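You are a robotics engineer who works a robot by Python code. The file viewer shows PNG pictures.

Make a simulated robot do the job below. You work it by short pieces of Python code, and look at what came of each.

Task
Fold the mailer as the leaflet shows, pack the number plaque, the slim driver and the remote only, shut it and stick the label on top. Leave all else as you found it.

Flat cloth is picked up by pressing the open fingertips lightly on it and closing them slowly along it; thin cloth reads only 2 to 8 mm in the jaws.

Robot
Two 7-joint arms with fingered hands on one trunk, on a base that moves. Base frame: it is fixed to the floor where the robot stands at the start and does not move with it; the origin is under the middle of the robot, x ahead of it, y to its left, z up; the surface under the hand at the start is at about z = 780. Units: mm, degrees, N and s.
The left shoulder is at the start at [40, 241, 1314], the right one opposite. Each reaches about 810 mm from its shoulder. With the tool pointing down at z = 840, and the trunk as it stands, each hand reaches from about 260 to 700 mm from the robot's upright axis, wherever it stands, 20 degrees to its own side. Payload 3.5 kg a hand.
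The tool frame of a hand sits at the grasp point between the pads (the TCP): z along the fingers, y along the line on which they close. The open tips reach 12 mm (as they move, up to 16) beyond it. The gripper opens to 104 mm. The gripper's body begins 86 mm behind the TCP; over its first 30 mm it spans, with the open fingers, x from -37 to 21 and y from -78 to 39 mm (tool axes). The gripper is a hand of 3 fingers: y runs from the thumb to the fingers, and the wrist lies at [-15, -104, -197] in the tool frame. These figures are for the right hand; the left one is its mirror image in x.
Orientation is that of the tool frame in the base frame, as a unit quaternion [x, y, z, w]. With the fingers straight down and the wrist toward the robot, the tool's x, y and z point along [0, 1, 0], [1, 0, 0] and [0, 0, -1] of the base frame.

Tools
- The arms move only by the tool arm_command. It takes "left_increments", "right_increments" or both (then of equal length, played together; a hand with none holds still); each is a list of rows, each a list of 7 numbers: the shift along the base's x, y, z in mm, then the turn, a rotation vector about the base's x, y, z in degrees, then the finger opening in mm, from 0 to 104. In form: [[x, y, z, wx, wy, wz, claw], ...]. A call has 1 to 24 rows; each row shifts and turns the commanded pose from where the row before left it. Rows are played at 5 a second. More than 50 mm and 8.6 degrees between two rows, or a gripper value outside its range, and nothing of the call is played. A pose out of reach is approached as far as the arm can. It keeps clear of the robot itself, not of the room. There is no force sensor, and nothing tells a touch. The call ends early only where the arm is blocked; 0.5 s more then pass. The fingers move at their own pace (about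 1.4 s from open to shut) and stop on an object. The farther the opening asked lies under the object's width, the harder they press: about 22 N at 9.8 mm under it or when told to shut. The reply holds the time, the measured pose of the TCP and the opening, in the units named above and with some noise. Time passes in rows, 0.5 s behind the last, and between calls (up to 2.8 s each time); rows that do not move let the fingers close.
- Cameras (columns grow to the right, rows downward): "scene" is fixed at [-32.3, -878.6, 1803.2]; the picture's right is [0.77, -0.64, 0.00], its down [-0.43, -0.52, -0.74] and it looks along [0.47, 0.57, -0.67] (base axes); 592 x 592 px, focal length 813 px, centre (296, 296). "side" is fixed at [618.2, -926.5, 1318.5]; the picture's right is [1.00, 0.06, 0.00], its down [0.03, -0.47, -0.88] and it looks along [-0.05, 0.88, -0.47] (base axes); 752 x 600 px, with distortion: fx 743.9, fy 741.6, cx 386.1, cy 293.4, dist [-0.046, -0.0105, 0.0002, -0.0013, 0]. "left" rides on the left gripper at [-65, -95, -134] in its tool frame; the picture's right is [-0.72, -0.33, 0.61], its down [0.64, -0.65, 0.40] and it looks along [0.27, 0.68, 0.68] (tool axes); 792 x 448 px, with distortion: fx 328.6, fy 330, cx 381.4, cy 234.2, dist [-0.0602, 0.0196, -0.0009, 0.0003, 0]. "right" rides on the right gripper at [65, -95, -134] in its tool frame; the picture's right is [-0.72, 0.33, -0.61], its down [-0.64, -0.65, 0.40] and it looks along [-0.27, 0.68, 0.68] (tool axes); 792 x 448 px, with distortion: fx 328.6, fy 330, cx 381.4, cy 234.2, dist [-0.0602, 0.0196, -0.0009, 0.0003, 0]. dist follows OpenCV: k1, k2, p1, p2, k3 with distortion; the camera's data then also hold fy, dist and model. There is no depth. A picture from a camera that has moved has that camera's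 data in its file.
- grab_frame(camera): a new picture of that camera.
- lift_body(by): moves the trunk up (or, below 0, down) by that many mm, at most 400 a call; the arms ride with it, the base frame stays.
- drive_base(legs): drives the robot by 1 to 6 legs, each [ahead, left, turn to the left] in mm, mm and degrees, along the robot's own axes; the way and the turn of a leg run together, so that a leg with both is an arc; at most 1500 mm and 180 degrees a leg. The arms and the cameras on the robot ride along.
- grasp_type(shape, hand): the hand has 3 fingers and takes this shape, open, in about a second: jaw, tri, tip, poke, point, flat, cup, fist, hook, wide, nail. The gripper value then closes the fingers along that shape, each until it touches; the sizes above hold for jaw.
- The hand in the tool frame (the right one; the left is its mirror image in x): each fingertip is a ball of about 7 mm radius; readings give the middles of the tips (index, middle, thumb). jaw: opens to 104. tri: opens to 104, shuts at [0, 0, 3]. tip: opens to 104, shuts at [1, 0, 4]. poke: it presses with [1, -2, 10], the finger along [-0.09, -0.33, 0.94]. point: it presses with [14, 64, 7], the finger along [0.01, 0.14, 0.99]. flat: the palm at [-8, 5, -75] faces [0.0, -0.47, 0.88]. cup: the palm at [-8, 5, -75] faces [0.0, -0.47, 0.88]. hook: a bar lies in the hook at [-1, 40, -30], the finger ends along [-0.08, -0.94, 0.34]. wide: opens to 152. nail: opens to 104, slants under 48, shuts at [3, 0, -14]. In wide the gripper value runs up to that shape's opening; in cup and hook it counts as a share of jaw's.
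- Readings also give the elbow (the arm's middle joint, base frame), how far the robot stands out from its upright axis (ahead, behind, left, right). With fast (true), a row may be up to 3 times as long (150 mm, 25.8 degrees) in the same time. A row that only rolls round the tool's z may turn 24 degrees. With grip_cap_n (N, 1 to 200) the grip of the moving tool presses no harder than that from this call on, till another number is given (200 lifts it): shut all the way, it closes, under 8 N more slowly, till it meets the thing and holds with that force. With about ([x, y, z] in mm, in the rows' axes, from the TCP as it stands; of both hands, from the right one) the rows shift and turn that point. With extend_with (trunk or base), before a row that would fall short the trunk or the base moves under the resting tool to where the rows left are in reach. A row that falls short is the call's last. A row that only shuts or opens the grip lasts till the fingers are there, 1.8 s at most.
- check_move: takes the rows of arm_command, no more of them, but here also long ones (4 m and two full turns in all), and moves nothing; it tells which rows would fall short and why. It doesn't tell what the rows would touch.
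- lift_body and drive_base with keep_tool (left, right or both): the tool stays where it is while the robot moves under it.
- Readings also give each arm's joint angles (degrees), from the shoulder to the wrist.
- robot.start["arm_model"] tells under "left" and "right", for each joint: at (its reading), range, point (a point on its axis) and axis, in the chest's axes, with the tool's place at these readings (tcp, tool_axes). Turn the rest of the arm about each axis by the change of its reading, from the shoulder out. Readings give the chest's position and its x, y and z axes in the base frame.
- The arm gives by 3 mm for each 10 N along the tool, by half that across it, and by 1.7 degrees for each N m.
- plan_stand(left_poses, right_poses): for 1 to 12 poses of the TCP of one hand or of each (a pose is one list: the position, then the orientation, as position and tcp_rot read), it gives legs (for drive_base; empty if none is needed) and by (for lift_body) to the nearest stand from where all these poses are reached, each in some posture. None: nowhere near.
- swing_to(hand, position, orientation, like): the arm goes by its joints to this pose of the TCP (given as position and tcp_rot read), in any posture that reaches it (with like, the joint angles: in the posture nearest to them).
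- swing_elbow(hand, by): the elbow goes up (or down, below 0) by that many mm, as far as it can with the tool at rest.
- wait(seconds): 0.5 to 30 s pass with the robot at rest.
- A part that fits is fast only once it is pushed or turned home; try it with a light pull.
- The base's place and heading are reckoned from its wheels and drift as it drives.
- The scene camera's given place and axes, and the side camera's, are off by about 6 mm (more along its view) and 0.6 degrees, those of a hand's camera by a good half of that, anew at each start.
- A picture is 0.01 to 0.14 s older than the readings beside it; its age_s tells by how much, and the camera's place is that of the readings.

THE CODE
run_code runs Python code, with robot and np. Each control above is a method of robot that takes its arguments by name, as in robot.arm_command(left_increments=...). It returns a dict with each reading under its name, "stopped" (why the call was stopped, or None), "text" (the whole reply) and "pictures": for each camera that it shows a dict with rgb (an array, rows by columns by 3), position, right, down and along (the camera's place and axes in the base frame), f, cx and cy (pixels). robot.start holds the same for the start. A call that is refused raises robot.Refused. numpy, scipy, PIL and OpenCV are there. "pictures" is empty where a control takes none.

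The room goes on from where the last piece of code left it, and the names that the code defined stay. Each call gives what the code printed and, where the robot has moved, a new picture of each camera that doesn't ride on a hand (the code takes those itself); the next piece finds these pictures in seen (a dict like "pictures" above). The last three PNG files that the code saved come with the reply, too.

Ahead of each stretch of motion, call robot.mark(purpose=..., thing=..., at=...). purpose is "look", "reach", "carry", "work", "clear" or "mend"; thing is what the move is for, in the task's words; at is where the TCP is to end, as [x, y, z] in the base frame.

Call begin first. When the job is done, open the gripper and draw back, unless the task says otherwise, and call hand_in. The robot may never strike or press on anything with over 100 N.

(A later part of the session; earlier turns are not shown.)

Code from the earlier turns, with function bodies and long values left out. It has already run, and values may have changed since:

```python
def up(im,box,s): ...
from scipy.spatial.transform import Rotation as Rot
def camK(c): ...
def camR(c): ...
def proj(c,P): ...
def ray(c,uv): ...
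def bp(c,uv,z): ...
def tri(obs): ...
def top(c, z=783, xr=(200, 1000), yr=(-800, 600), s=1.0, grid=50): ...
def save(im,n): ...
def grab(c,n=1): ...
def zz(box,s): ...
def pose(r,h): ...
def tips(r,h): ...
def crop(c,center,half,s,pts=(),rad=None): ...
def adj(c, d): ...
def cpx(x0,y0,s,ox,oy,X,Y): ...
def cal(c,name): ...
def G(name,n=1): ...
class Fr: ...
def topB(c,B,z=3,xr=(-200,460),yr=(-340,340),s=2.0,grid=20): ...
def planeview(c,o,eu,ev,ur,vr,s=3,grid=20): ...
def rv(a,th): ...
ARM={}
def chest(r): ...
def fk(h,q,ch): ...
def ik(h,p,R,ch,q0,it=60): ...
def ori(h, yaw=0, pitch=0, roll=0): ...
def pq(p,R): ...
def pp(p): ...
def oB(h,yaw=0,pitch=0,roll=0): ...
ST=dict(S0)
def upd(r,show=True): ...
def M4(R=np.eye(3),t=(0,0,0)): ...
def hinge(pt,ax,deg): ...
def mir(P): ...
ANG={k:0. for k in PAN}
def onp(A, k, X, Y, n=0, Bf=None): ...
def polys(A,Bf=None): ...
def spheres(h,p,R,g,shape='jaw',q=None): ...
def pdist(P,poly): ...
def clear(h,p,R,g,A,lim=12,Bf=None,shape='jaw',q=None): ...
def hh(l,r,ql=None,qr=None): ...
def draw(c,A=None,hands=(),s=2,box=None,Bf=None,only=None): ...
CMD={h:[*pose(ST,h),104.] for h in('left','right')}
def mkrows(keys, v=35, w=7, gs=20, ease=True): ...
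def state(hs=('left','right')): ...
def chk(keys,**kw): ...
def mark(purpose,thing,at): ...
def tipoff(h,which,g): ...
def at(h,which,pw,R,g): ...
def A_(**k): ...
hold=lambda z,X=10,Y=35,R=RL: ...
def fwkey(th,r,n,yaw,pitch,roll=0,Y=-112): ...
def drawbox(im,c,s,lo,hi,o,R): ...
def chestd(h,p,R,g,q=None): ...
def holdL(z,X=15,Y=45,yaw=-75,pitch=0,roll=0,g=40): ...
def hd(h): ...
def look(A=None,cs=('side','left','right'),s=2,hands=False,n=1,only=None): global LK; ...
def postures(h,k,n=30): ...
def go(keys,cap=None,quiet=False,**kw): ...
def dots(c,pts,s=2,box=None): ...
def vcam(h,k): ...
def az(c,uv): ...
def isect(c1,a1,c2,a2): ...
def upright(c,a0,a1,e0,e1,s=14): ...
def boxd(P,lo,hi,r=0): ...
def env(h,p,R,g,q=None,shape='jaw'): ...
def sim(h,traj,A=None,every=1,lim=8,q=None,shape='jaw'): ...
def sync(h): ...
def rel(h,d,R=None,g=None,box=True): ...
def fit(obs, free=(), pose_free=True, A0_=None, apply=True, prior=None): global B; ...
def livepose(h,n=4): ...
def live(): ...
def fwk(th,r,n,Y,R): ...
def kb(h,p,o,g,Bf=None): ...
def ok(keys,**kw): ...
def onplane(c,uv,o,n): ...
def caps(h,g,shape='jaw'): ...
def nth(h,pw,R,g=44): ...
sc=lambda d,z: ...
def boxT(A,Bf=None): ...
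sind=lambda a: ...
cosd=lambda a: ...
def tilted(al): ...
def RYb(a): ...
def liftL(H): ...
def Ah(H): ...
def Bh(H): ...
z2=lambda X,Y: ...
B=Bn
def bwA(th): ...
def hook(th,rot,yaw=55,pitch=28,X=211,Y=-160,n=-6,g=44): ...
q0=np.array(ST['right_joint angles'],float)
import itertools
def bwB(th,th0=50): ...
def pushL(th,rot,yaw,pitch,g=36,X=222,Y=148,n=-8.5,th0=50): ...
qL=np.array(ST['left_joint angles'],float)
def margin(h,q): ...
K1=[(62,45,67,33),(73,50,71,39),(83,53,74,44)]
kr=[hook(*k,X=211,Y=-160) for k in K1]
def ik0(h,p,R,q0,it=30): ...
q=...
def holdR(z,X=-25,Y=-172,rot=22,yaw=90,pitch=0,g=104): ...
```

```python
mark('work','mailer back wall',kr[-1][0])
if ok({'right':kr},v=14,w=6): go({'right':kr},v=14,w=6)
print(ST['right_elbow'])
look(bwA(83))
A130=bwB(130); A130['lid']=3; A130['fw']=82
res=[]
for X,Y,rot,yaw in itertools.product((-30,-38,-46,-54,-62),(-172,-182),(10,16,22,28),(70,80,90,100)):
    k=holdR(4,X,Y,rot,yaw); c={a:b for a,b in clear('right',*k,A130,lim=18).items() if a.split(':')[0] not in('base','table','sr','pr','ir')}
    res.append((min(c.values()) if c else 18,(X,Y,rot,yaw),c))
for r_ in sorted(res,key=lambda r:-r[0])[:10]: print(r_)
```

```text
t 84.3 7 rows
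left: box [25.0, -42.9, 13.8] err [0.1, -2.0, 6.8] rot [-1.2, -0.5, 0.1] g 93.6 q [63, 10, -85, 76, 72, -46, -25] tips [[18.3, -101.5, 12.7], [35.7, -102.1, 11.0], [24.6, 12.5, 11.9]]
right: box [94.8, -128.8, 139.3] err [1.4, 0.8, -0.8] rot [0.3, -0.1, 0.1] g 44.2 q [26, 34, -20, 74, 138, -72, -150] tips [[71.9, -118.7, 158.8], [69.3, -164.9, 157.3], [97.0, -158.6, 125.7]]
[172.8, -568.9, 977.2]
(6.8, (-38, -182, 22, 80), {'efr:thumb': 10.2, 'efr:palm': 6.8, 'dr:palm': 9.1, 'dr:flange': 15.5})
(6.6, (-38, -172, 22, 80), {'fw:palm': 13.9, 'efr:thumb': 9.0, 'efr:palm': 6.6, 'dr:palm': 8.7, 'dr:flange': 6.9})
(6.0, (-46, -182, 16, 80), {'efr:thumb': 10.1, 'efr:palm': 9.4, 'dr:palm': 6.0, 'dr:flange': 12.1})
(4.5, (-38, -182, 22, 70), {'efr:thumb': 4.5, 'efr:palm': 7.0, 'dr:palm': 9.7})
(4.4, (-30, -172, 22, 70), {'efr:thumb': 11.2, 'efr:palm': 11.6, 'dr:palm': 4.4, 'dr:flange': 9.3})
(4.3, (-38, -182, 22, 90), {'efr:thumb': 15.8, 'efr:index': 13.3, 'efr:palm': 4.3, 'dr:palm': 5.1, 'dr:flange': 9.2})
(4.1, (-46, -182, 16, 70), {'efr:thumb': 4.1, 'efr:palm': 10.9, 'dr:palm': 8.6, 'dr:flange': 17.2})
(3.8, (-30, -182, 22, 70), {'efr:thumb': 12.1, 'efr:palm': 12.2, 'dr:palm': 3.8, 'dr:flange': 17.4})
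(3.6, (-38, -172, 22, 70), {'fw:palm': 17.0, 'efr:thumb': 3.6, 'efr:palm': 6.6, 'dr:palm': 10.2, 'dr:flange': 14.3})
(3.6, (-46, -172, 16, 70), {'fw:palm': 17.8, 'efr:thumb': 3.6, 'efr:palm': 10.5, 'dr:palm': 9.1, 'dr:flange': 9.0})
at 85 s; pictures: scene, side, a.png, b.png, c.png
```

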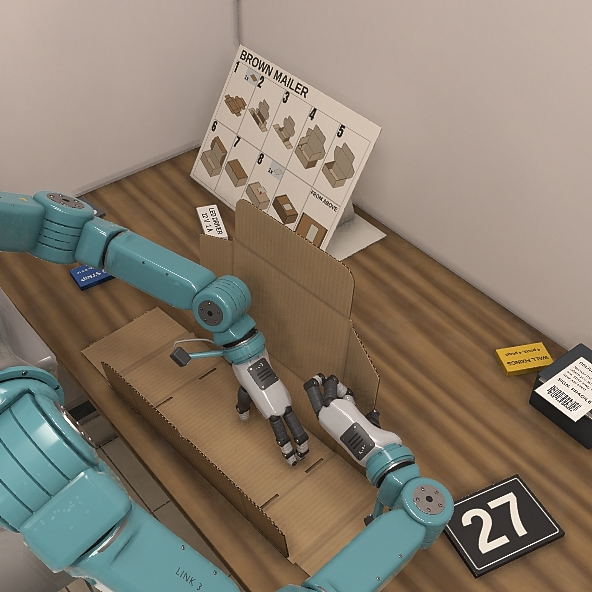

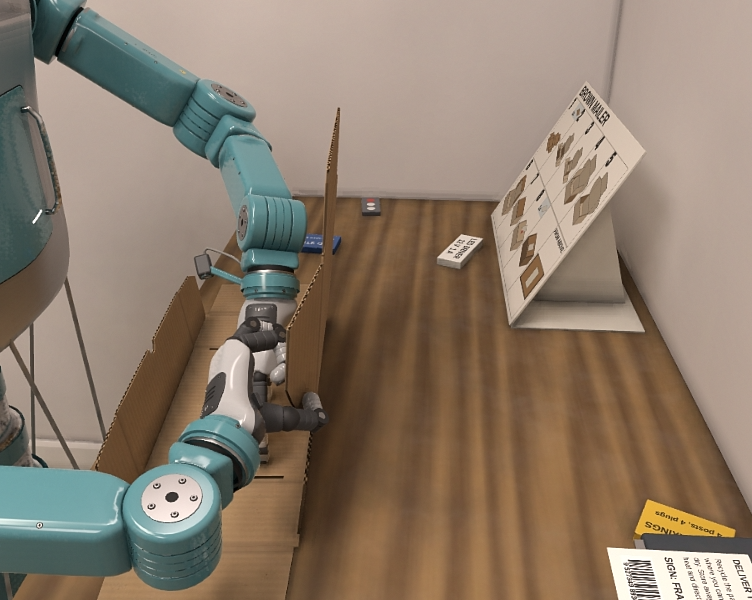

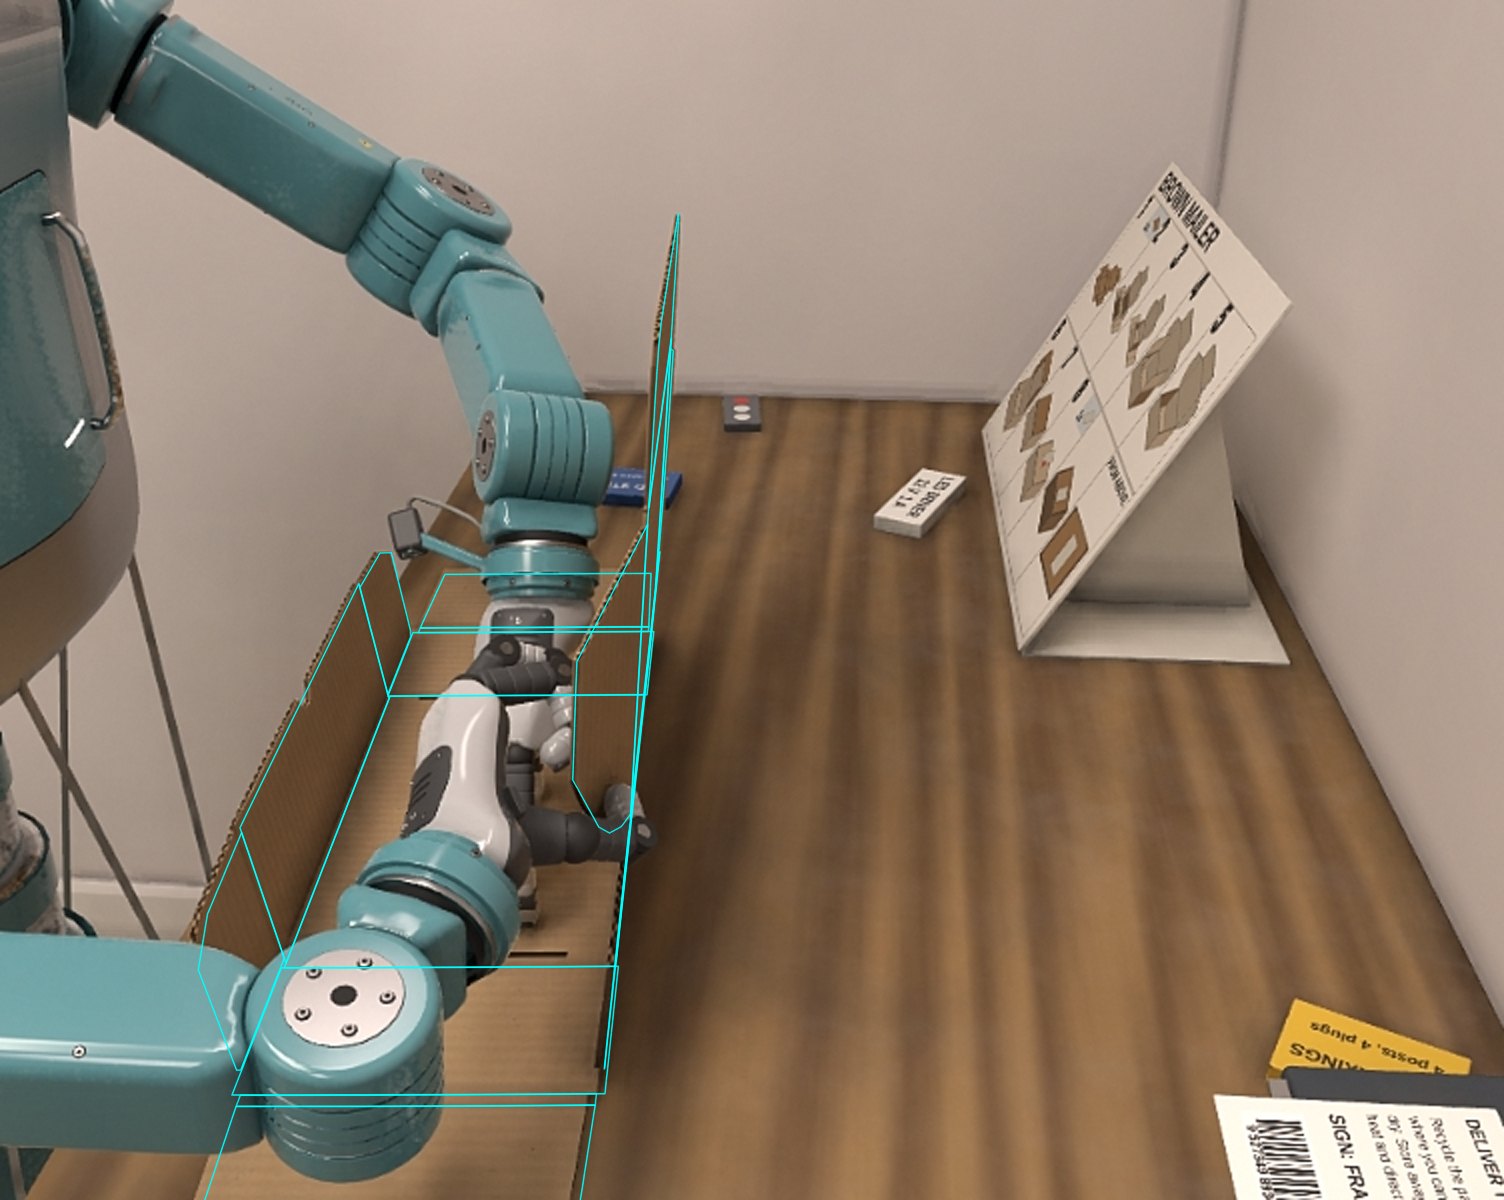

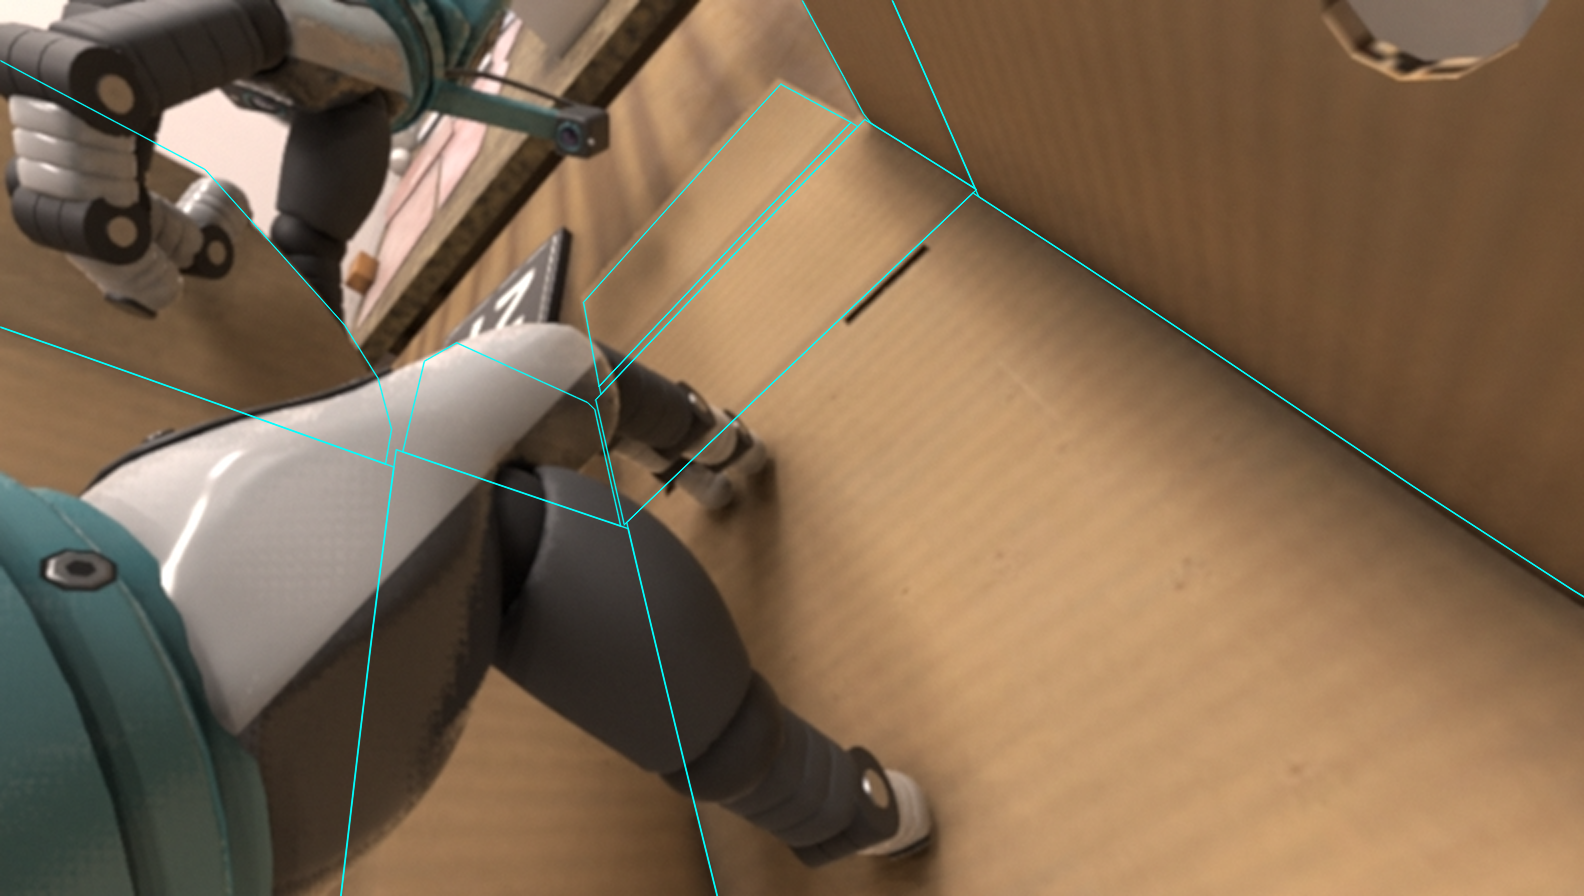

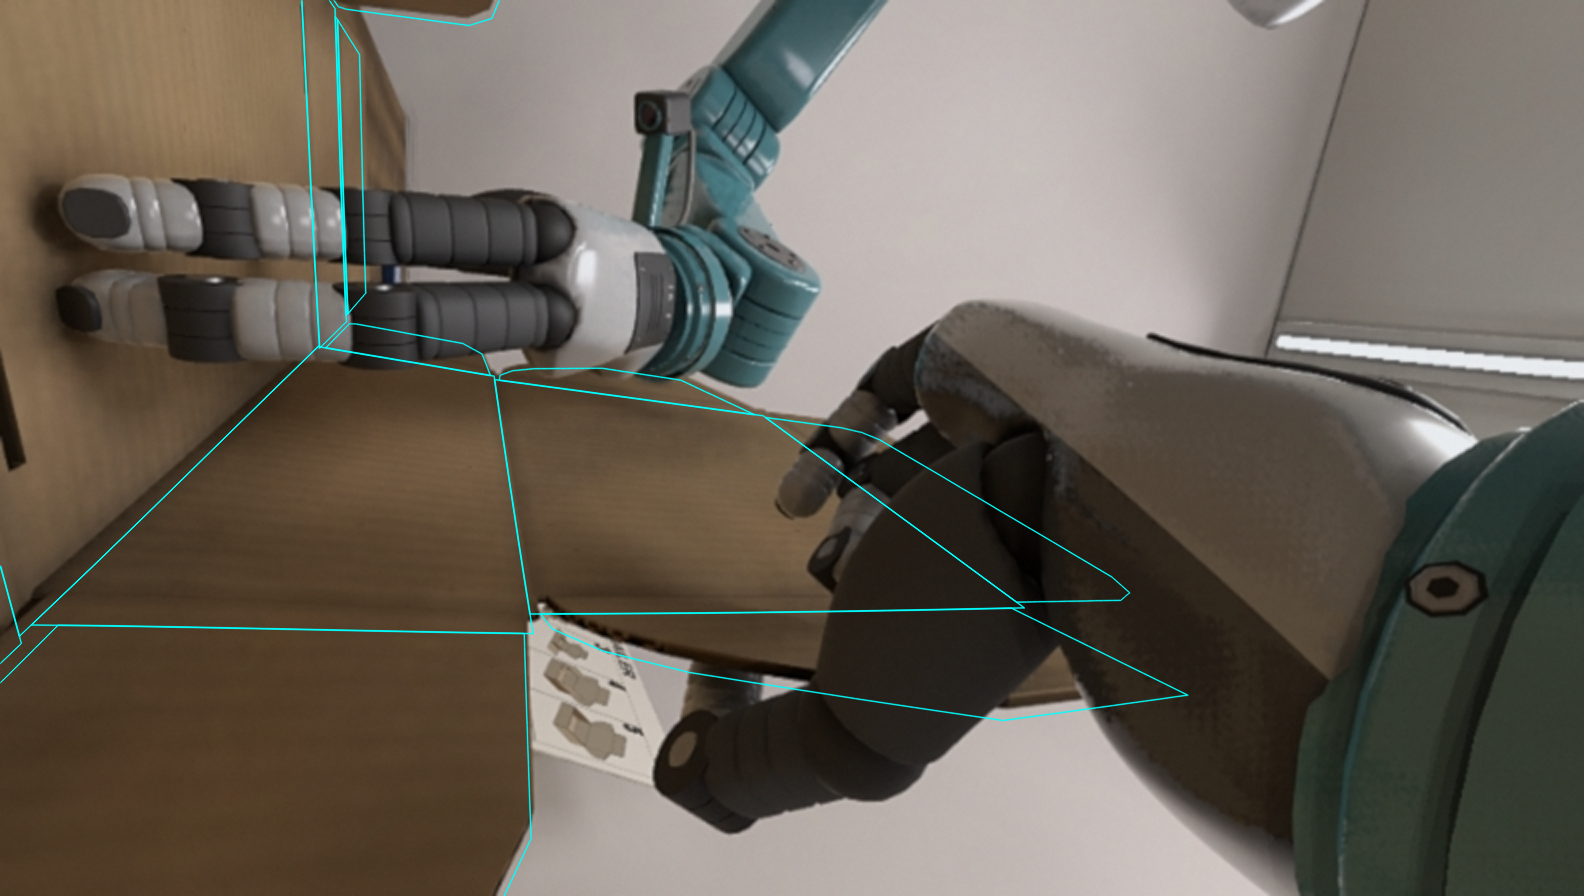

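```python
def sim0(h,traj,A,q=None,shape='jaw',lim=8,skip=(),every=1,other=None):
    q=np.array(ST[h+'_joint angles'] if q is None else q,float)
    for i,k in enumerate(traj):
        q,e=ik0(h,k[0],k[1],q); a=A[i] if isinstance(A,list) else A
        if i%every==0 or i==len(traj)-1:
            print(i+1,np.round(B.l(k[0])).astype(int).tolist(),np.round(q).astype(int).tolist(),round(e),'elb',np.round(fk(h,q,chest(ST))[2][3]).astype(int).tolist(),env(h,*k,q=q,shape=shape),{x:y for x,y in clear(h,*k,a,lim=lim,q=q,shape=shape).items() if x.split(':')[0] not in skip},hh(*((k,other[i]) if h=='left' else (other[i],k))) if other is not None and hh(*((k,other[i]) if h=='left' else (other[i],k)))[0]<40 else '')
    return q
A52=A_(bw=52,lid=0,dr=3,fw=82)
def hk2(X,Y,n,rot,yaw,pitch,g=44): return nth('right',onp(A52,'dr',X,Y,n),RYb(rot)@oB('right',yaw,pitch,0),g)
ku=[hook(70,47,73,40),hook(56,39,73,35),hk2(211,-162,-13,34,73,31),hk2(204,-200,-12,32,75,28)]
rows,traj=mkrows({'right':ku},v=22,w=6); q=sim0('right',traj['right'],A52,shape='nail')
sv=[list(CMD['left']),list(CMD['right'])]; CMD['right']=list(ku[-1])
def kk_(h,p,rot,yaw,pitch,g): return (B.w(p),RYb(rot)@oB(h,yaw,pitch,0),g)
kr=[hk2(200,-208,25,30,76,22,50),kk_('right',(75,-180,115),27,78,14,70),kk_('right',(15,-178,85),24,80,6,95),holdR(40,-36,-178,22,80,0,104)]
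kl=[holdL(45,24,-15,-90,0,0,90),kk_('left',(35,100,100),-28,-87,24,70),kk_('left',(95,215,125),-62,-81,52,55),pushL(52,-90,-75,75,44,222,215,-18,52)]
rows,traj=mkrows({'left':kl,'right':kr},v=40,w=7.5)
print('R');q2=sim0('right',traj['right'],A52,q=q,shape='nail',other=traj['left'])
print('L');q3=sim0('left',traj['left'],A52,lim=15)
CMD['left'],CMD['right']=sv
```

```text
1 [105, -129, 138] [27, 34, -21, 74, 137, -69, -147] 0 elb [177, -568, 980] {'stub': (35, 'elbow')} {} 
2 [124, -129, 134] [30, 34, -23, 72, 135, -66, -142] 0 elb [189, -566, 984] {} {} 
3 [140, -128, 128] [33, 34, -26, 70, 133, -63, -136] 0 elb [202, -564, 990] {} {} 
4 [155, -128, 120] [36, 33, -29, 68, 130, -60, -131] 0 elb [215, -562, 997] {} {'dr:thumb': 4.0} 
5 [174, -130, 107] [41, 32, -32, 63, 128, -59, -127] 0 elb [233, -554, 1005] {} {'dr:thumb': -4.1} 
6 [180, -133, 100] [43, 32, -34, 61, 126, -58, -124] 0 elb [240, -553, 1010] {} {'lid:index': 2.0, 'dr:thumb': 3.5, 'dr:index': 3.6, 'dr:middle': 2.0} 
7 [177, -152, 96] [44, 34, -35, 60, 125, -60, -123] 0 elb [241, -560, 1017] {} {'lid:index': 6.7, 'dr:thumb': 7.0, 'dr:index': 0.6, 'dr:middle': 1.0} 
8 [173, -168, 95] [44, 35, -34, 59, 125, -62, -123] 0 elb [240, -567, 1021] {} {'dr:index': 1.9, 'dr:middle': 2.6} 
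R
1 [161, -171, 103] [42, 39, -36, 67, 123, -58, -117] 0 elb [226, -585, 1025] {} {} 
2 [144, -174, 111] [40, 45, -37, 77, 120, -53, -109] 0 elb [210, -607, 1034] {} {} 
3 [129, -176, 113] [39, 48, -38, 83, 119, -50, -105] 0 elb [199, -620, 1041] {} {} 
4 [116, -177, 114] [38, 51, -39, 87, 117, -48, -102] 0 elb [190, -630, 1047] {} {} 
5 [105, -179, 114] [37, 53, -40, 91, 116, -46, -99] 0 elb [182, -639, 1053] {} {} 
6 [94, -179, 115] [36, 56, -40, 95, 115, -45, -96] 0 elb [175, -646, 1059] {} {} 
7 [83, -180, 115] [35, 58, -41, 98, 113, -43, -94] 0 elb [169, -653, 1066] {} {} 
8 [73, -180, 115] [35, 60, -42, 101, 111, -42, -91] 0 elb [163, -659, 1072] {} {} 
9 [63, -180, 113] [34, 62, -43, 103, 109, -40, -88] 0 elb [159, -664, 1078] {} {} 
10 [54, -179, 110] [34, 63, -44, 106, 107, -39, -85] 0 elb [155, -667, 1083] {} {} 
11 [45, -179, 105] [34, 64, -45, 107, 105, -38, -83] 0 elb [151, -670, 1087] {} {} 
12 [37, -179, 99] [33, 65, -46, 109, 102, -37, -81] 0 elb [148, -673, 1090] {} {} 
13 [28, -178, 93] [33, 66, -47, 111, 100, -36, -78] 0 elb [145, -675, 1093] {} {} 
14 [19, -178, 87] [32, 67, -48, 113, 97, -35, -75] 0 elb [142, -677, 1095] {} {} 
15 [10, -178, 82] [32, 68, -49, 114, 94, -34, -72] 0 elb [139, -679, 1098] {} {} 
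16 [0, -178, 76] [31, 69, -50, 116, 90, -33, -69] 0 elb [136, -681, 1101] {} {} 
17 [-10, -178, 69] [30, 70, -51, 118, 87, -32, -66] 0 elb [132, -683, 1103] {} {} 
18 [-20, -178, 63] [29, 71, -52, 119, 83, -31, -62] 0 elb [129, -684, 1105] {} {} 
19 [-30, -178, 55] [28, 71, -53, 120, 78, -31, -59] 0 elb [125, -686, 1106] {} {} 
20 [-36, -178, 51] [27, 71, -53, 121, 76, -30, -56] 0 elb [123, -686, 1106] {} {} 
L
1 [24, -32, 28] [64, 12, -84, 81, 72, -49, -22] 0 elb [319, 107, 1052] {} {'base:thumb': 15.0, 'base:index': 15.0, 'base:middle': 14.0} 
2 [24, -16, 55] [67, 16, -83, 87, 73, -51, -19] 0 elb [322, 128, 1063] {} {} 
3 [25, 2, 68] [67, 20, -82, 90, 76, -52, -21] 0 elb [319, 149, 1067] {} {} 
4 [27, 22, 77] [65, 24, -79, 91, 83, -51, -25] 0 elb [311, 171, 1066] {} {} 
5 [29, 43, 85] [63, 28, -75, 90, 94, -51, -33] 0 elb [298, 192, 1061] {} {} 
6 [31, 64, 91] [59, 31, -70, 87, 104, -53, -40] 0 elb [284, 208, 1054] {} {} 
7 [33, 84, 96] [56, 34, -66, 84, 113, -56, -46] 0 elb [272, 219, 1047] {} {} 
8 [36, 104, 101] [54, 36, -63, 81, 120, -59, -49] 0 elb [262, 228, 1042] {} {} 
9 [40, 124, 106] [52, 37, -60, 79, 125, -62, -50] 0 elb [253, 237, 1040] {} {} 
10 [48, 146, 111] [50, 39, -58, 75, 131, -65, -51] 0 elb [245, 243, 1038] {} {} 
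11 [58, 167, 116] [49, 40, -55, 71, 135, -67, -51] 0 elb [240, 248, 1037] {} {} 
12 [68, 187, 120] [48, 40, -54, 67, 139, -69, -50] 0 elb [236, 251, 1037] {} {} 
13 [80, 202, 123] [47, 41, -52, 63, 142, -70, -47] 0 elb [233, 253, 1036] {} {} 
14 [91, 213, 125] [47, 41, -52, 61, 145, -70, -44] 0 elb [232, 254, 1036] {} {} 
15 [101, 217, 125] [46, 41, -52, 60, 146, -68, -41] 0 elb [230, 255, 1035] {} {} 
16 [112, 221, 123] [46, 41, -52, 60, 147, -65, -37] 0 elb [228, 257, 1035] {} {} 
17 [123, 224, 119] [45, 42, -52, 60, 148, -62, -33] 0 elb [226, 257, 1034] {} {} 
18 [136, 225, 114] [45, 42, -52, 60, 148, -57, -28] 0 elb [225, 258, 1033] {} {'dl:index': 14.7} 
19 [149, 226, 107] [45, 42, -53, 60, 149, -52, -24] 0 elb [223, 259, 1033] {} {'dl:index': 12.1} 
20 [157, 225, 103] [45, 42, -54, 61, 148, -49, -20] 0 elb [223, 260, 1033] {} {}
at 85 s; pictures: none, as the robot has not moved
```

```python
ku=[hook(70,47,73,40),hook(56,39,73,35),hk2(211,-162,-10,34,73,31,46),hk2(204,-200,-9,32,75,28,48)]
mark('clear','mailer back wall',ku[-1][0])
if ok({'right':ku},v=22,w=6): go({'right':ku},v=22,w=6)
look(A52)
```

```text
t 87.5 7 rows
left: box [25.1, -42.5, 13.8] err [0.2, -1.6, 6.8] rot [-1.2, -0.5, 0.2] g 94.0 q [63, 10, -85, 76, 72, -46, -25] tips [[18.6, -101.1, 12.7], [36.0, -101.7, 11.0], [24.9, 11.5, 11.1]]
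right: box [170.0, -167.4, 97.0] err [-1.1, 0.6, -0.2] rot [0.3, -0.2, 0.2] g 47.8 q [43, 34, -32, 59, 123, -63, -123] tips [[159.8, -146.6, 122.3], [150.9, -193.9, 131.7], [163.4, -200.5, 89.2]]
at 89 s; pictures: scene, side, a.png, b.png, c.png
```

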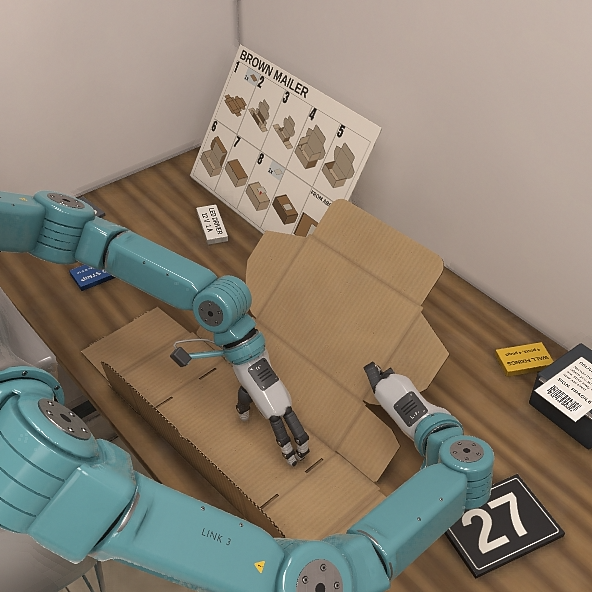

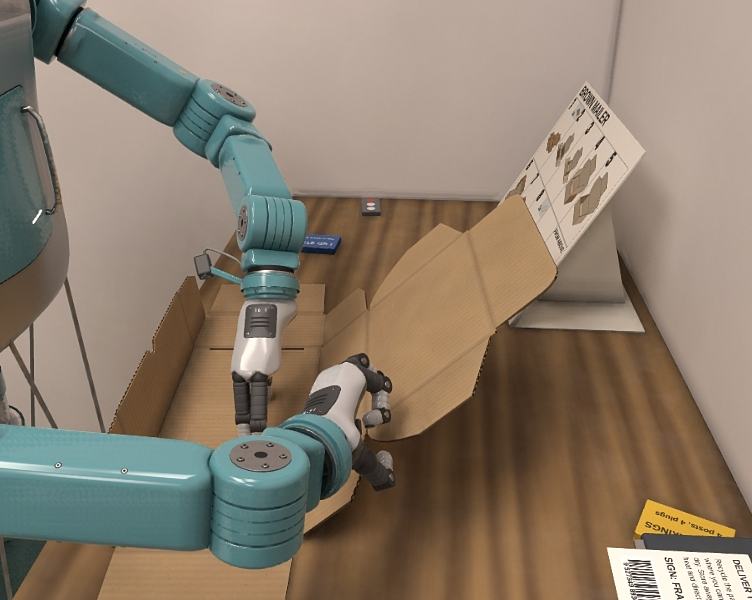

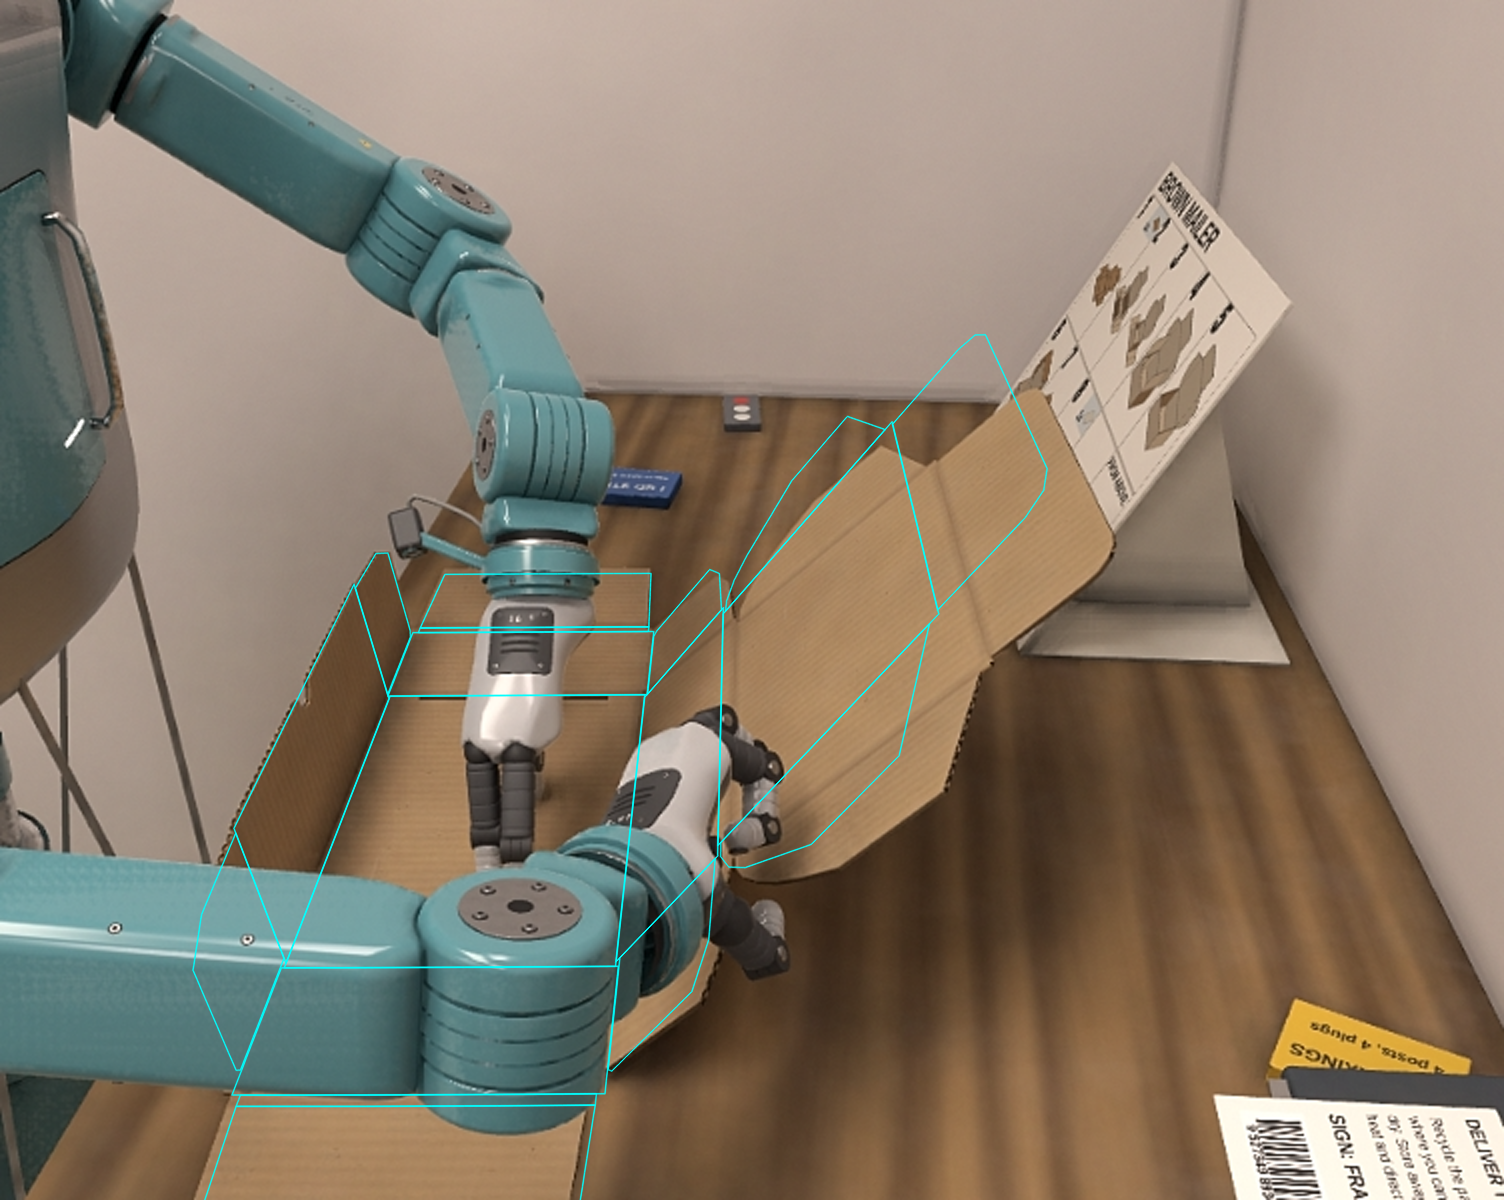

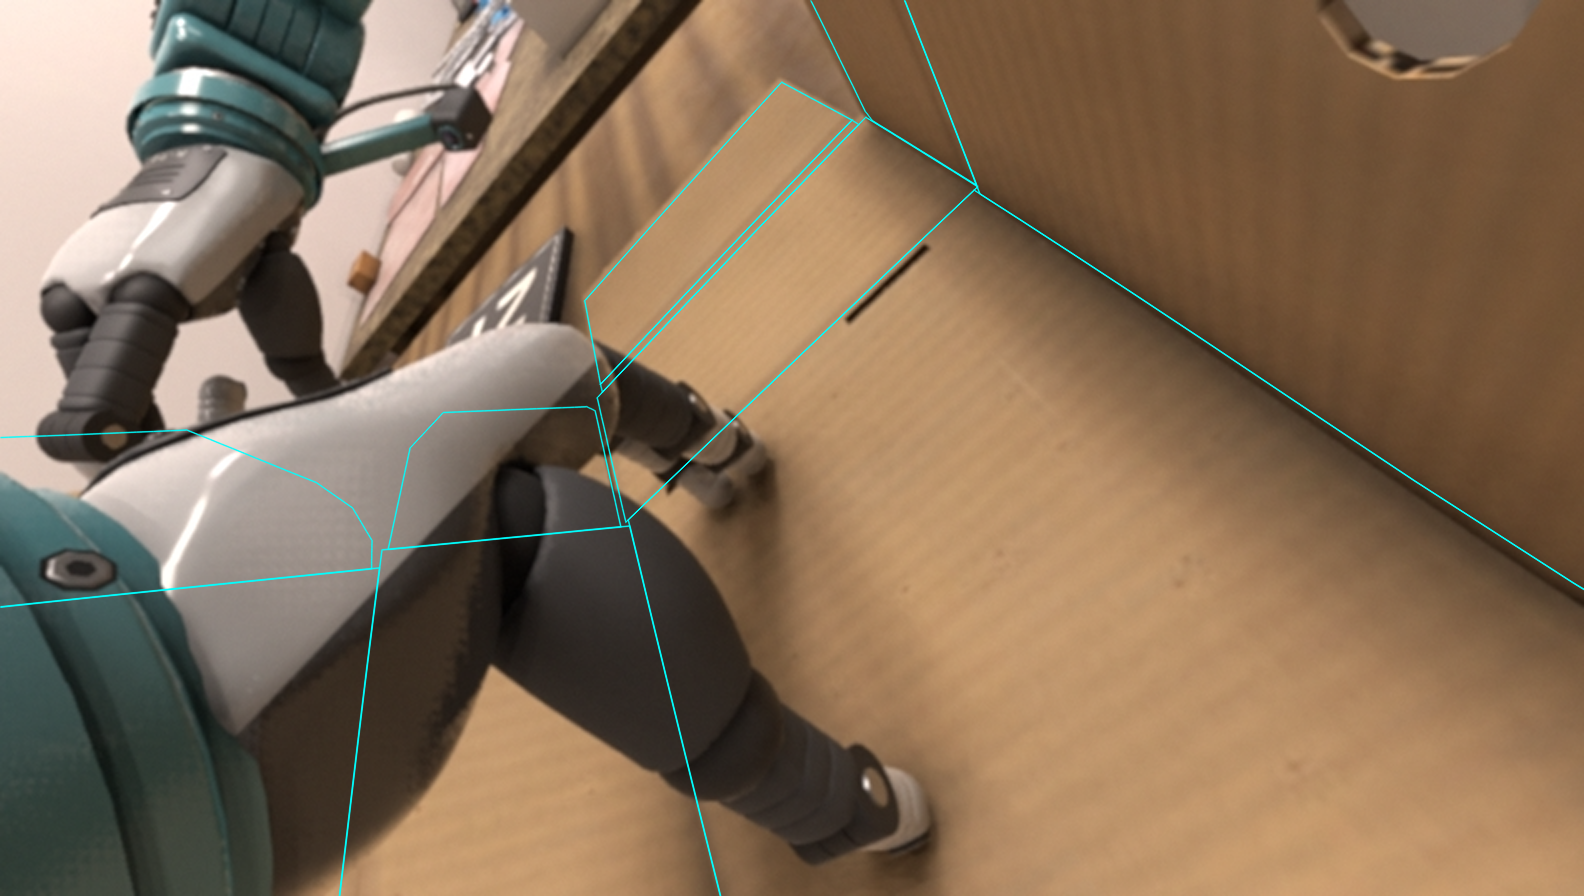

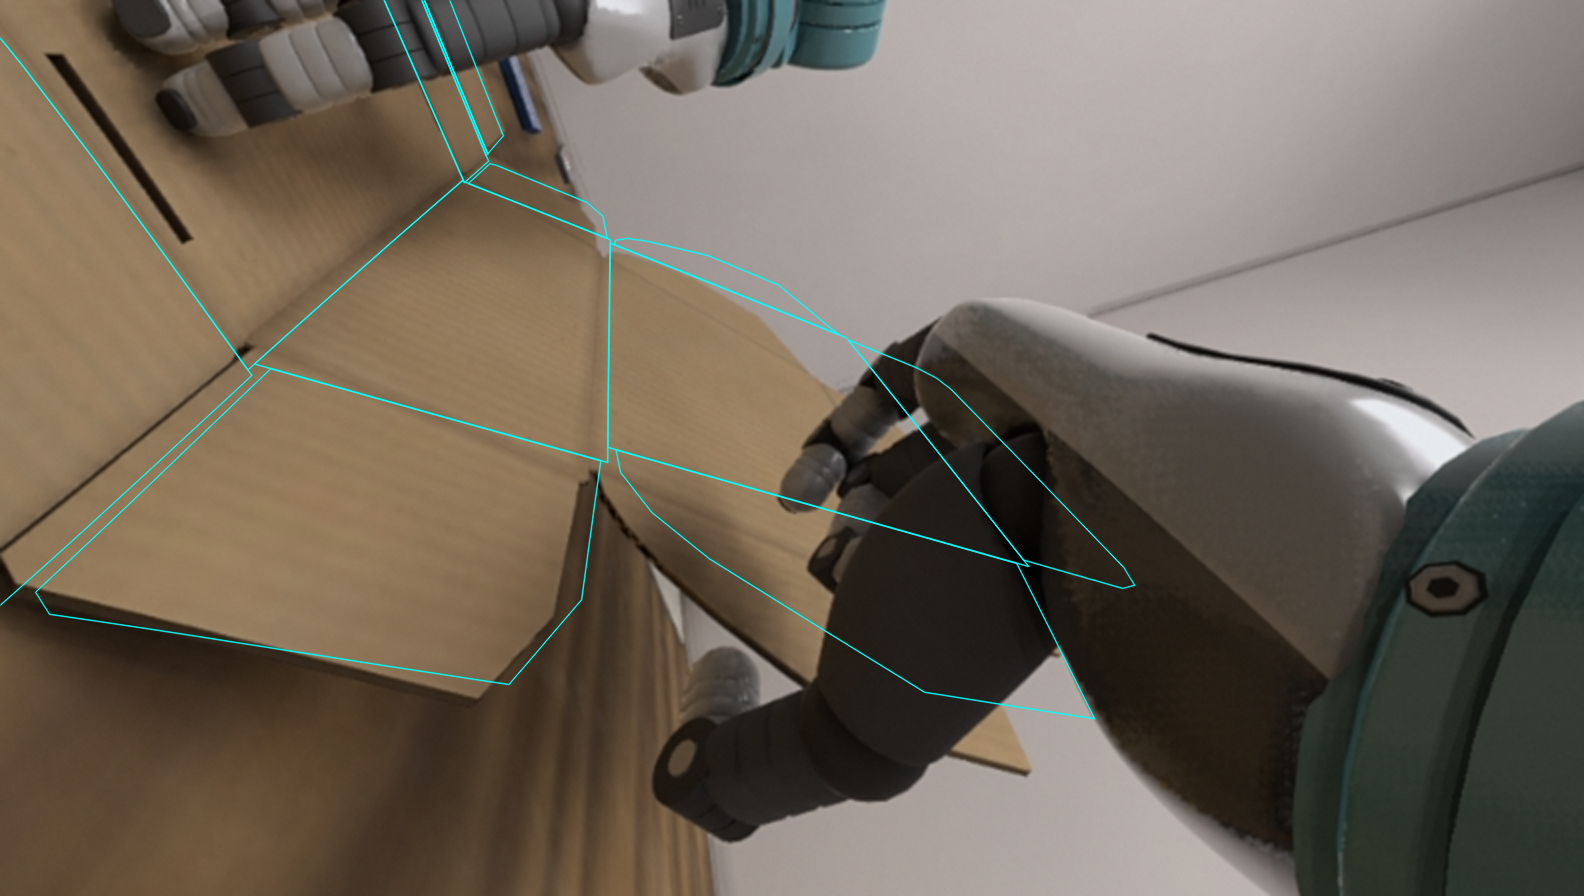

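```python
obs=[('side','dl',309.5,202,1.5,z2(881,447)),('side','dr',309.5,-202,0,z2(948,792)),('side','dr',250,-202,0,z2(840,869)),('side','lid',344.5,-122,1.5,z2(993,661)),('side','ebr',157,-212.5,1.5,z2(703,1004)),
('side','il',81,314.5,1.5,z2(649,569)),('right','lid',176,-122,1.5,z2(593,472)),('right','dr',309.5,-202,1.5,z2(1028,771)),('right','ebr',157,-212.5,1.5,z2(482,697)),('right','base',28,-127.4,1.5,z2(52,56)),('right','base',64,-127.4,1.5,z2(186,241)),
('left','base',-64,-127.4,1.5,z2(927,248)),('left','base',-28,-127.4,1.5,z2(848,322)),('left','ir',-81,-314.5,1.5,z2(782,79))]
fit(obs,free=('bw','lid','dr'),A0_=A52)
A44=dict(ANG); th0=ANG['bw']
def bwB(th,dl=8): f=np.clip((th-th0)/35,0,1); return A_(bw=th,lid=ANG0['lid']+6*f,dl=dl*f,dr=ANG0['dr'])
ANG0=dict(ANG)
def pushL(th,rot,yaw,pitch,g=36,X=215,Y=138,n=-8.5): return at('left','fingers',onp(bwB(th),'dl',X,Y,n),RYb(rot)@oB('left',yaw,pitch,0),g)
kr=[nth('right',onp(A52,'dr',198,-208,25),RYb(30)@oB('right',76,22,0),52),kk_('right',(75,-180,112),27,78,14,70),kk_('right',(15,-178,85),24,80,6,95),holdR(40,-36,-178,22,80,0,104)]
kl=[holdL(45,24,-15,-90,0,0,90),kk_('left',(35,100,100),-28,-85,24,70),kk_('left',(95,215,115),-62,-78,52,55),pushL(th0,-92,-70,76,52,215,215,-19)]
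rows,traj=mkrows({'left':kl,'right':kr},v=40,w=7.5)
print('R');q2=sim0('right',traj['right'],A44,shape='nail',other=traj['left'],every=3)
print('L');q3=sim0('left',traj['left'],A44,lim=15,every=2)
KP=[(th0,-92,-70,76,50,215,138,-17),(60,-82,-74,72,44),(76,-71,-78,67,40),(92,-60,-81,62,40),(106,-49,-83,58,40),(119,-39,-85,54,40),(131,-30,-86,51,40)]
q=q3
for k in KP:
    kk=pushL(*k); q,e=ik0('left',kk[0],kk[1],q); print(k,np.round(q).astype(int).tolist(),round(e),env('left',*kk,q=q),clear('left',*kk,bwB(k[0]),lim=14,q=q))
```

```text
pose [402.6, -217.1, 4.8] {'bw': 43.0, 'lid': -0.6, 'dr': 6.9} res [2.6, 3.1, 1.3, 2.3, 2.2, 3.2, 0.8, 1.4, 5.3, 4.7, 5.4, 8.5, 6.3, 2.5]
R
1 [162, -171, 103] [40, 39, -33, 68, 121, -58, -116] 0 elb [221, -584, 1020] {} {} 
4 [115, -177, 111] [35, 50, -36, 88, 115, -49, -101] 0 elb [184, -628, 1040] {} {} 
7 [83, -180, 112] [32, 57, -37, 98, 111, -45, -94] 0 elb [163, -650, 1058] {} {} 
10 [54, -179, 107] [30, 62, -40, 106, 106, -41, -85] 0 elb [149, -666, 1076] {} {} 
13 [27, -178, 92] [29, 66, -43, 112, 98, -37, -78] 0 elb [139, -674, 1087] {} {} 
16 [-1, -178, 75] [27, 69, -46, 117, 89, -35, -70] 0 elb [129, -681, 1096] {} {} 
19 [-30, -178, 55] [23, 71, -48, 121, 78, -32, -60] 0 elb [118, -685, 1102] {} {} 
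20 [-36, -178, 51] [22, 71, -48, 122, 76, -31, -58] 0 elb [116, -686, 1102] {} {} 
L
1 [27, -31, 28] [64, 12, -85, 81, 72, -48, -22] 0 elb [318, 108, 1051] {} {'base:thumb': 15.0, 'base:index': 15.0, 'base:middle': 14.0} 
3 [25, 2, 68] [67, 20, -82, 91, 74, -51, -19] 0 elb [318, 150, 1067] {} {} 
5 [29, 43, 86] [63, 29, -75, 92, 92, -50, -29] 0 elb [297, 195, 1062] {} {} 
7 [33, 85, 97] [56, 35, -67, 87, 111, -53, -42] 0 elb [268, 226, 1048] {} {} 
9 [40, 125, 104] [51, 39, -61, 83, 124, -58, -47] 0 elb [245, 245, 1040] {} {} 
11 [58, 169, 110] [47, 42, -55, 75, 134, -63, -49] 0 elb [229, 257, 1036] {} {} 
13 [81, 204, 114] [45, 43, -52, 67, 142, -66, -46] 0 elb [222, 261, 1035] {} {} 
15 [103, 218, 114] [45, 43, -52, 65, 144, -63, -39] 0 elb [220, 264, 1036] {} {} 
17 [127, 224, 105] [45, 43, -53, 63, 145, -57, -30] 0 elb [220, 265, 1036] {} {} 
19 [154, 226, 88] [45, 43, -56, 62, 145, -48, -20] 0 elb [222, 263, 1036] {} {} 
20 [163, 225, 82] [46, 43, -57, 62, 144, -45, -17] 0 elb [223, 262, 1036] {} {} 
(np.float64(43.003482825481385), -92, -70, 76, 50, 215, 138, -17) [48, 38, -62, 68, 140, -34, -11] 0 {} {'lid:index': 8.8, 'dl:palm': -1.3, 'dl:index': -6.4, 'dl:middle': 12.2}
(60, -82, -74, 72, 44) [41, 42, -54, 78, 143, -35, -21] 0 {} {'lid:index': 6.0, 'lid:middle': 13.7, 'dl:palm': 2.4, 'dl:index': -5.1, 'dl:middle': 4.6}
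(76, -71, -78, 67, 40) [35, 42, -48, 81, 145, -41, -34] 0 {} {'lid:index': 7.0, 'lid:middle': 12.6, 'dl:index': -4.3, 'dl:middle': 3.8}
(92, -60, -81, 62, 40) [30, 42, -44, 83, 145, -47, -46] 0 {} {'lid:index': 7.5, 'lid:middle': 11.8, 'dl:thumb': 12.2, 'dl:index': -3.5, 'dl:middle': 3.1}
(106, -49, -83, 58, 40) [26, 43, -41, 86, 144, -51, -56] 0 {} {'lid:index': 7.9, 'lid:middle': 11.4, 'dl:thumb': 11.1, 'dl:index': -3.0, 'dl:middle': 2.6}
(119, -39, -85, 54, 40) [24, 43, -40, 87, 141, -54, -66] 0 {} {'lid:index': 8.3, 'lid:middle': 10.9, 'dl:thumb': 9.4, 'dl:index': -2.5, 'dl:middle': 2.2}
(131, -30, -86, 51, 40) [21, 43, -39, 90, 139, -55, -74] 0 {} {'lid:index': 8.5, 'lid:middle': 10.6, 'dl:thumb': 7.8, 'dl:index': -2.1, 'dl:middle': 1.8}
at 89 s; pictures: none, as the robot has not moved
```

```python
B=Fr(404.6,-216.3,4.7)
for rot,yaw,pitch,X,Y in itertools.product((-100,-112),(-70,-80),(70,78),(213,),(146,)):
    for YY in (Y,215):
        kk=pushL(th0,rot,yaw,pitch,50,X,YY,-16); q,e=ik0('left',kk[0],kk[1],q3)
        print((rot,yaw,pitch,X,YY),np.round(q).astype(int).tolist(),round(e),env('left',*kk,q=q),clear('left',*kk,A44,lim=14,q=q))
```

```text
(-100, -70, 70, 213, 146) [55, 34, -66, 56, 140, -49, -4] 0 {} {'dl:palm': 6.3, 'dl:index': 2.4, 'dl:middle': 12.1}
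(-100, -70, 70, 213, 215) [54, 38, -63, 49, 143, -58, -9] 0 {} {}
(-100, -70, 78, 213, 146) [51, 40, -66, 69, 139, -33, 0] 0 {} {'dl:palm': 6.7, 'dl:index': -2.5, 'dl:middle': 12.1}
(-100, -70, 78, 213, 215) [49, 45, -61, 65, 143, -43, -6] 0 {} {}
(-100, -80, 70, 213, 146) [50, 29, -58, 46, 148, -56, -14] 0 {} {'dl:index': 2.2, 'dl:middle': 12.3}
(-100, -80, 70, 213, 215) [51, 32, -57, 37, 149, -67, -17] 0 {} {}
(-100, -80, 78, 213, 146) [44, 35, -57, 62, 148, -40, -12] 0 {} {'dl:index': 2.1, 'dl:middle': 12.3}
(-100, -80, 78, 213, 215) [43, 40, -54, 56, 151, -50, -15] 0 {} {}
(-112, -70, 70, 213, 146) [59, 32, -70, 50, 141, -55, 7] 0 {} {'dl:palm': 11.0, 'dl:index': 3.8, 'dl:middle': 10.7}
(-112, -70, 70, 213, 215) [59, 36, -67, 42, 143, -65, 2] 0 {} {}
(-112, -70, 78, 213, 146) [57, 39, -72, 66, 138, -38, 14] 0 {} {'dl:palm': 7.5, 'dl:index': 3.8, 'dl:middle': 10.7}
(-112, -70, 78, 213, 215) [55, 44, -68, 61, 141, -48, 8] 0 {} {}
(-112, -80, 70, 213, 146) [53, 30, -63, 45, 148, -58, 0] 0 {} {'dl:index': 3.7, 'dl:middle': 10.8}
(-112, -80, 70, 213, 215) [54, 32, -61, 35, 149, -69, -4] 0 {} {}
(-112, -80, 78, 213, 146) [49, 37, -64, 62, 147, -40, 4] 0 {} {'dl:index': 3.6, 'dl:middle': 10.8}
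(-112, -80, 78, 213, 215) [48, 41, -60, 57, 149, -50, 0] 0 {} {}
at 89 s; pictures: none, as the robot has not moved
```

```python
kr=[nth('right',onp(A52,'dr',198,-208,25),RYb(30)@oB('right',76,22,0),52),kk_('right',(85,-180,112),27,78,15,66),kk_('right',(25,-178,88),24,80,8,85),holdR(36,-30,-178,22,80,2,100)]
kl=[holdL(45,24,-15,-90,0,0,90),kk_('left',(35,105,100),-32,-86,25,70),kk_('left',(100,215,113),-70,-81,52,55),pushL(th0,-104,-78,75,50,213,212,-19)]
mark('reach','mailer lid (behind the left dust flap)',kl[-1][0])
if ok({'left':kl,'right':kr},v=42,w=8): go({'left':kl,'right':kr},v=42,w=8)
print(ST['right_elbow'],ST['left_elbow'])
look(A44)
```

```text
t 94.4 22 rows
left: box [164.3, 224.3, 86.3] err [-0.1, 0.9, 0.8] rot [0.1, 0.1, -0.1] g 50.5 q [46, 36, -50, 51, 140, -57, -6] tips [[194.6, 211.5, 83.2], [190.1, 214.5, 66.6], [132.0, 230.3, 95.5]]
right: box [-30.1, -178.5, 46.4] err [-0.1, -0.5, -0.6] rot [0.3, 0.3, 0.2] g 94.6 q [25, 70, -50, 118, 84, -30, -66] tips [[-21.1, -123.0, 49.4], [-39.8, -185.1, 92.6], [-37.7, -235.3, 38.6]]
[119.5, -683.0, 1098.4] [236.1, 234.2, 1023.7]
at 94 s; pictures: scene, side, a.png, b.png, c.png
```

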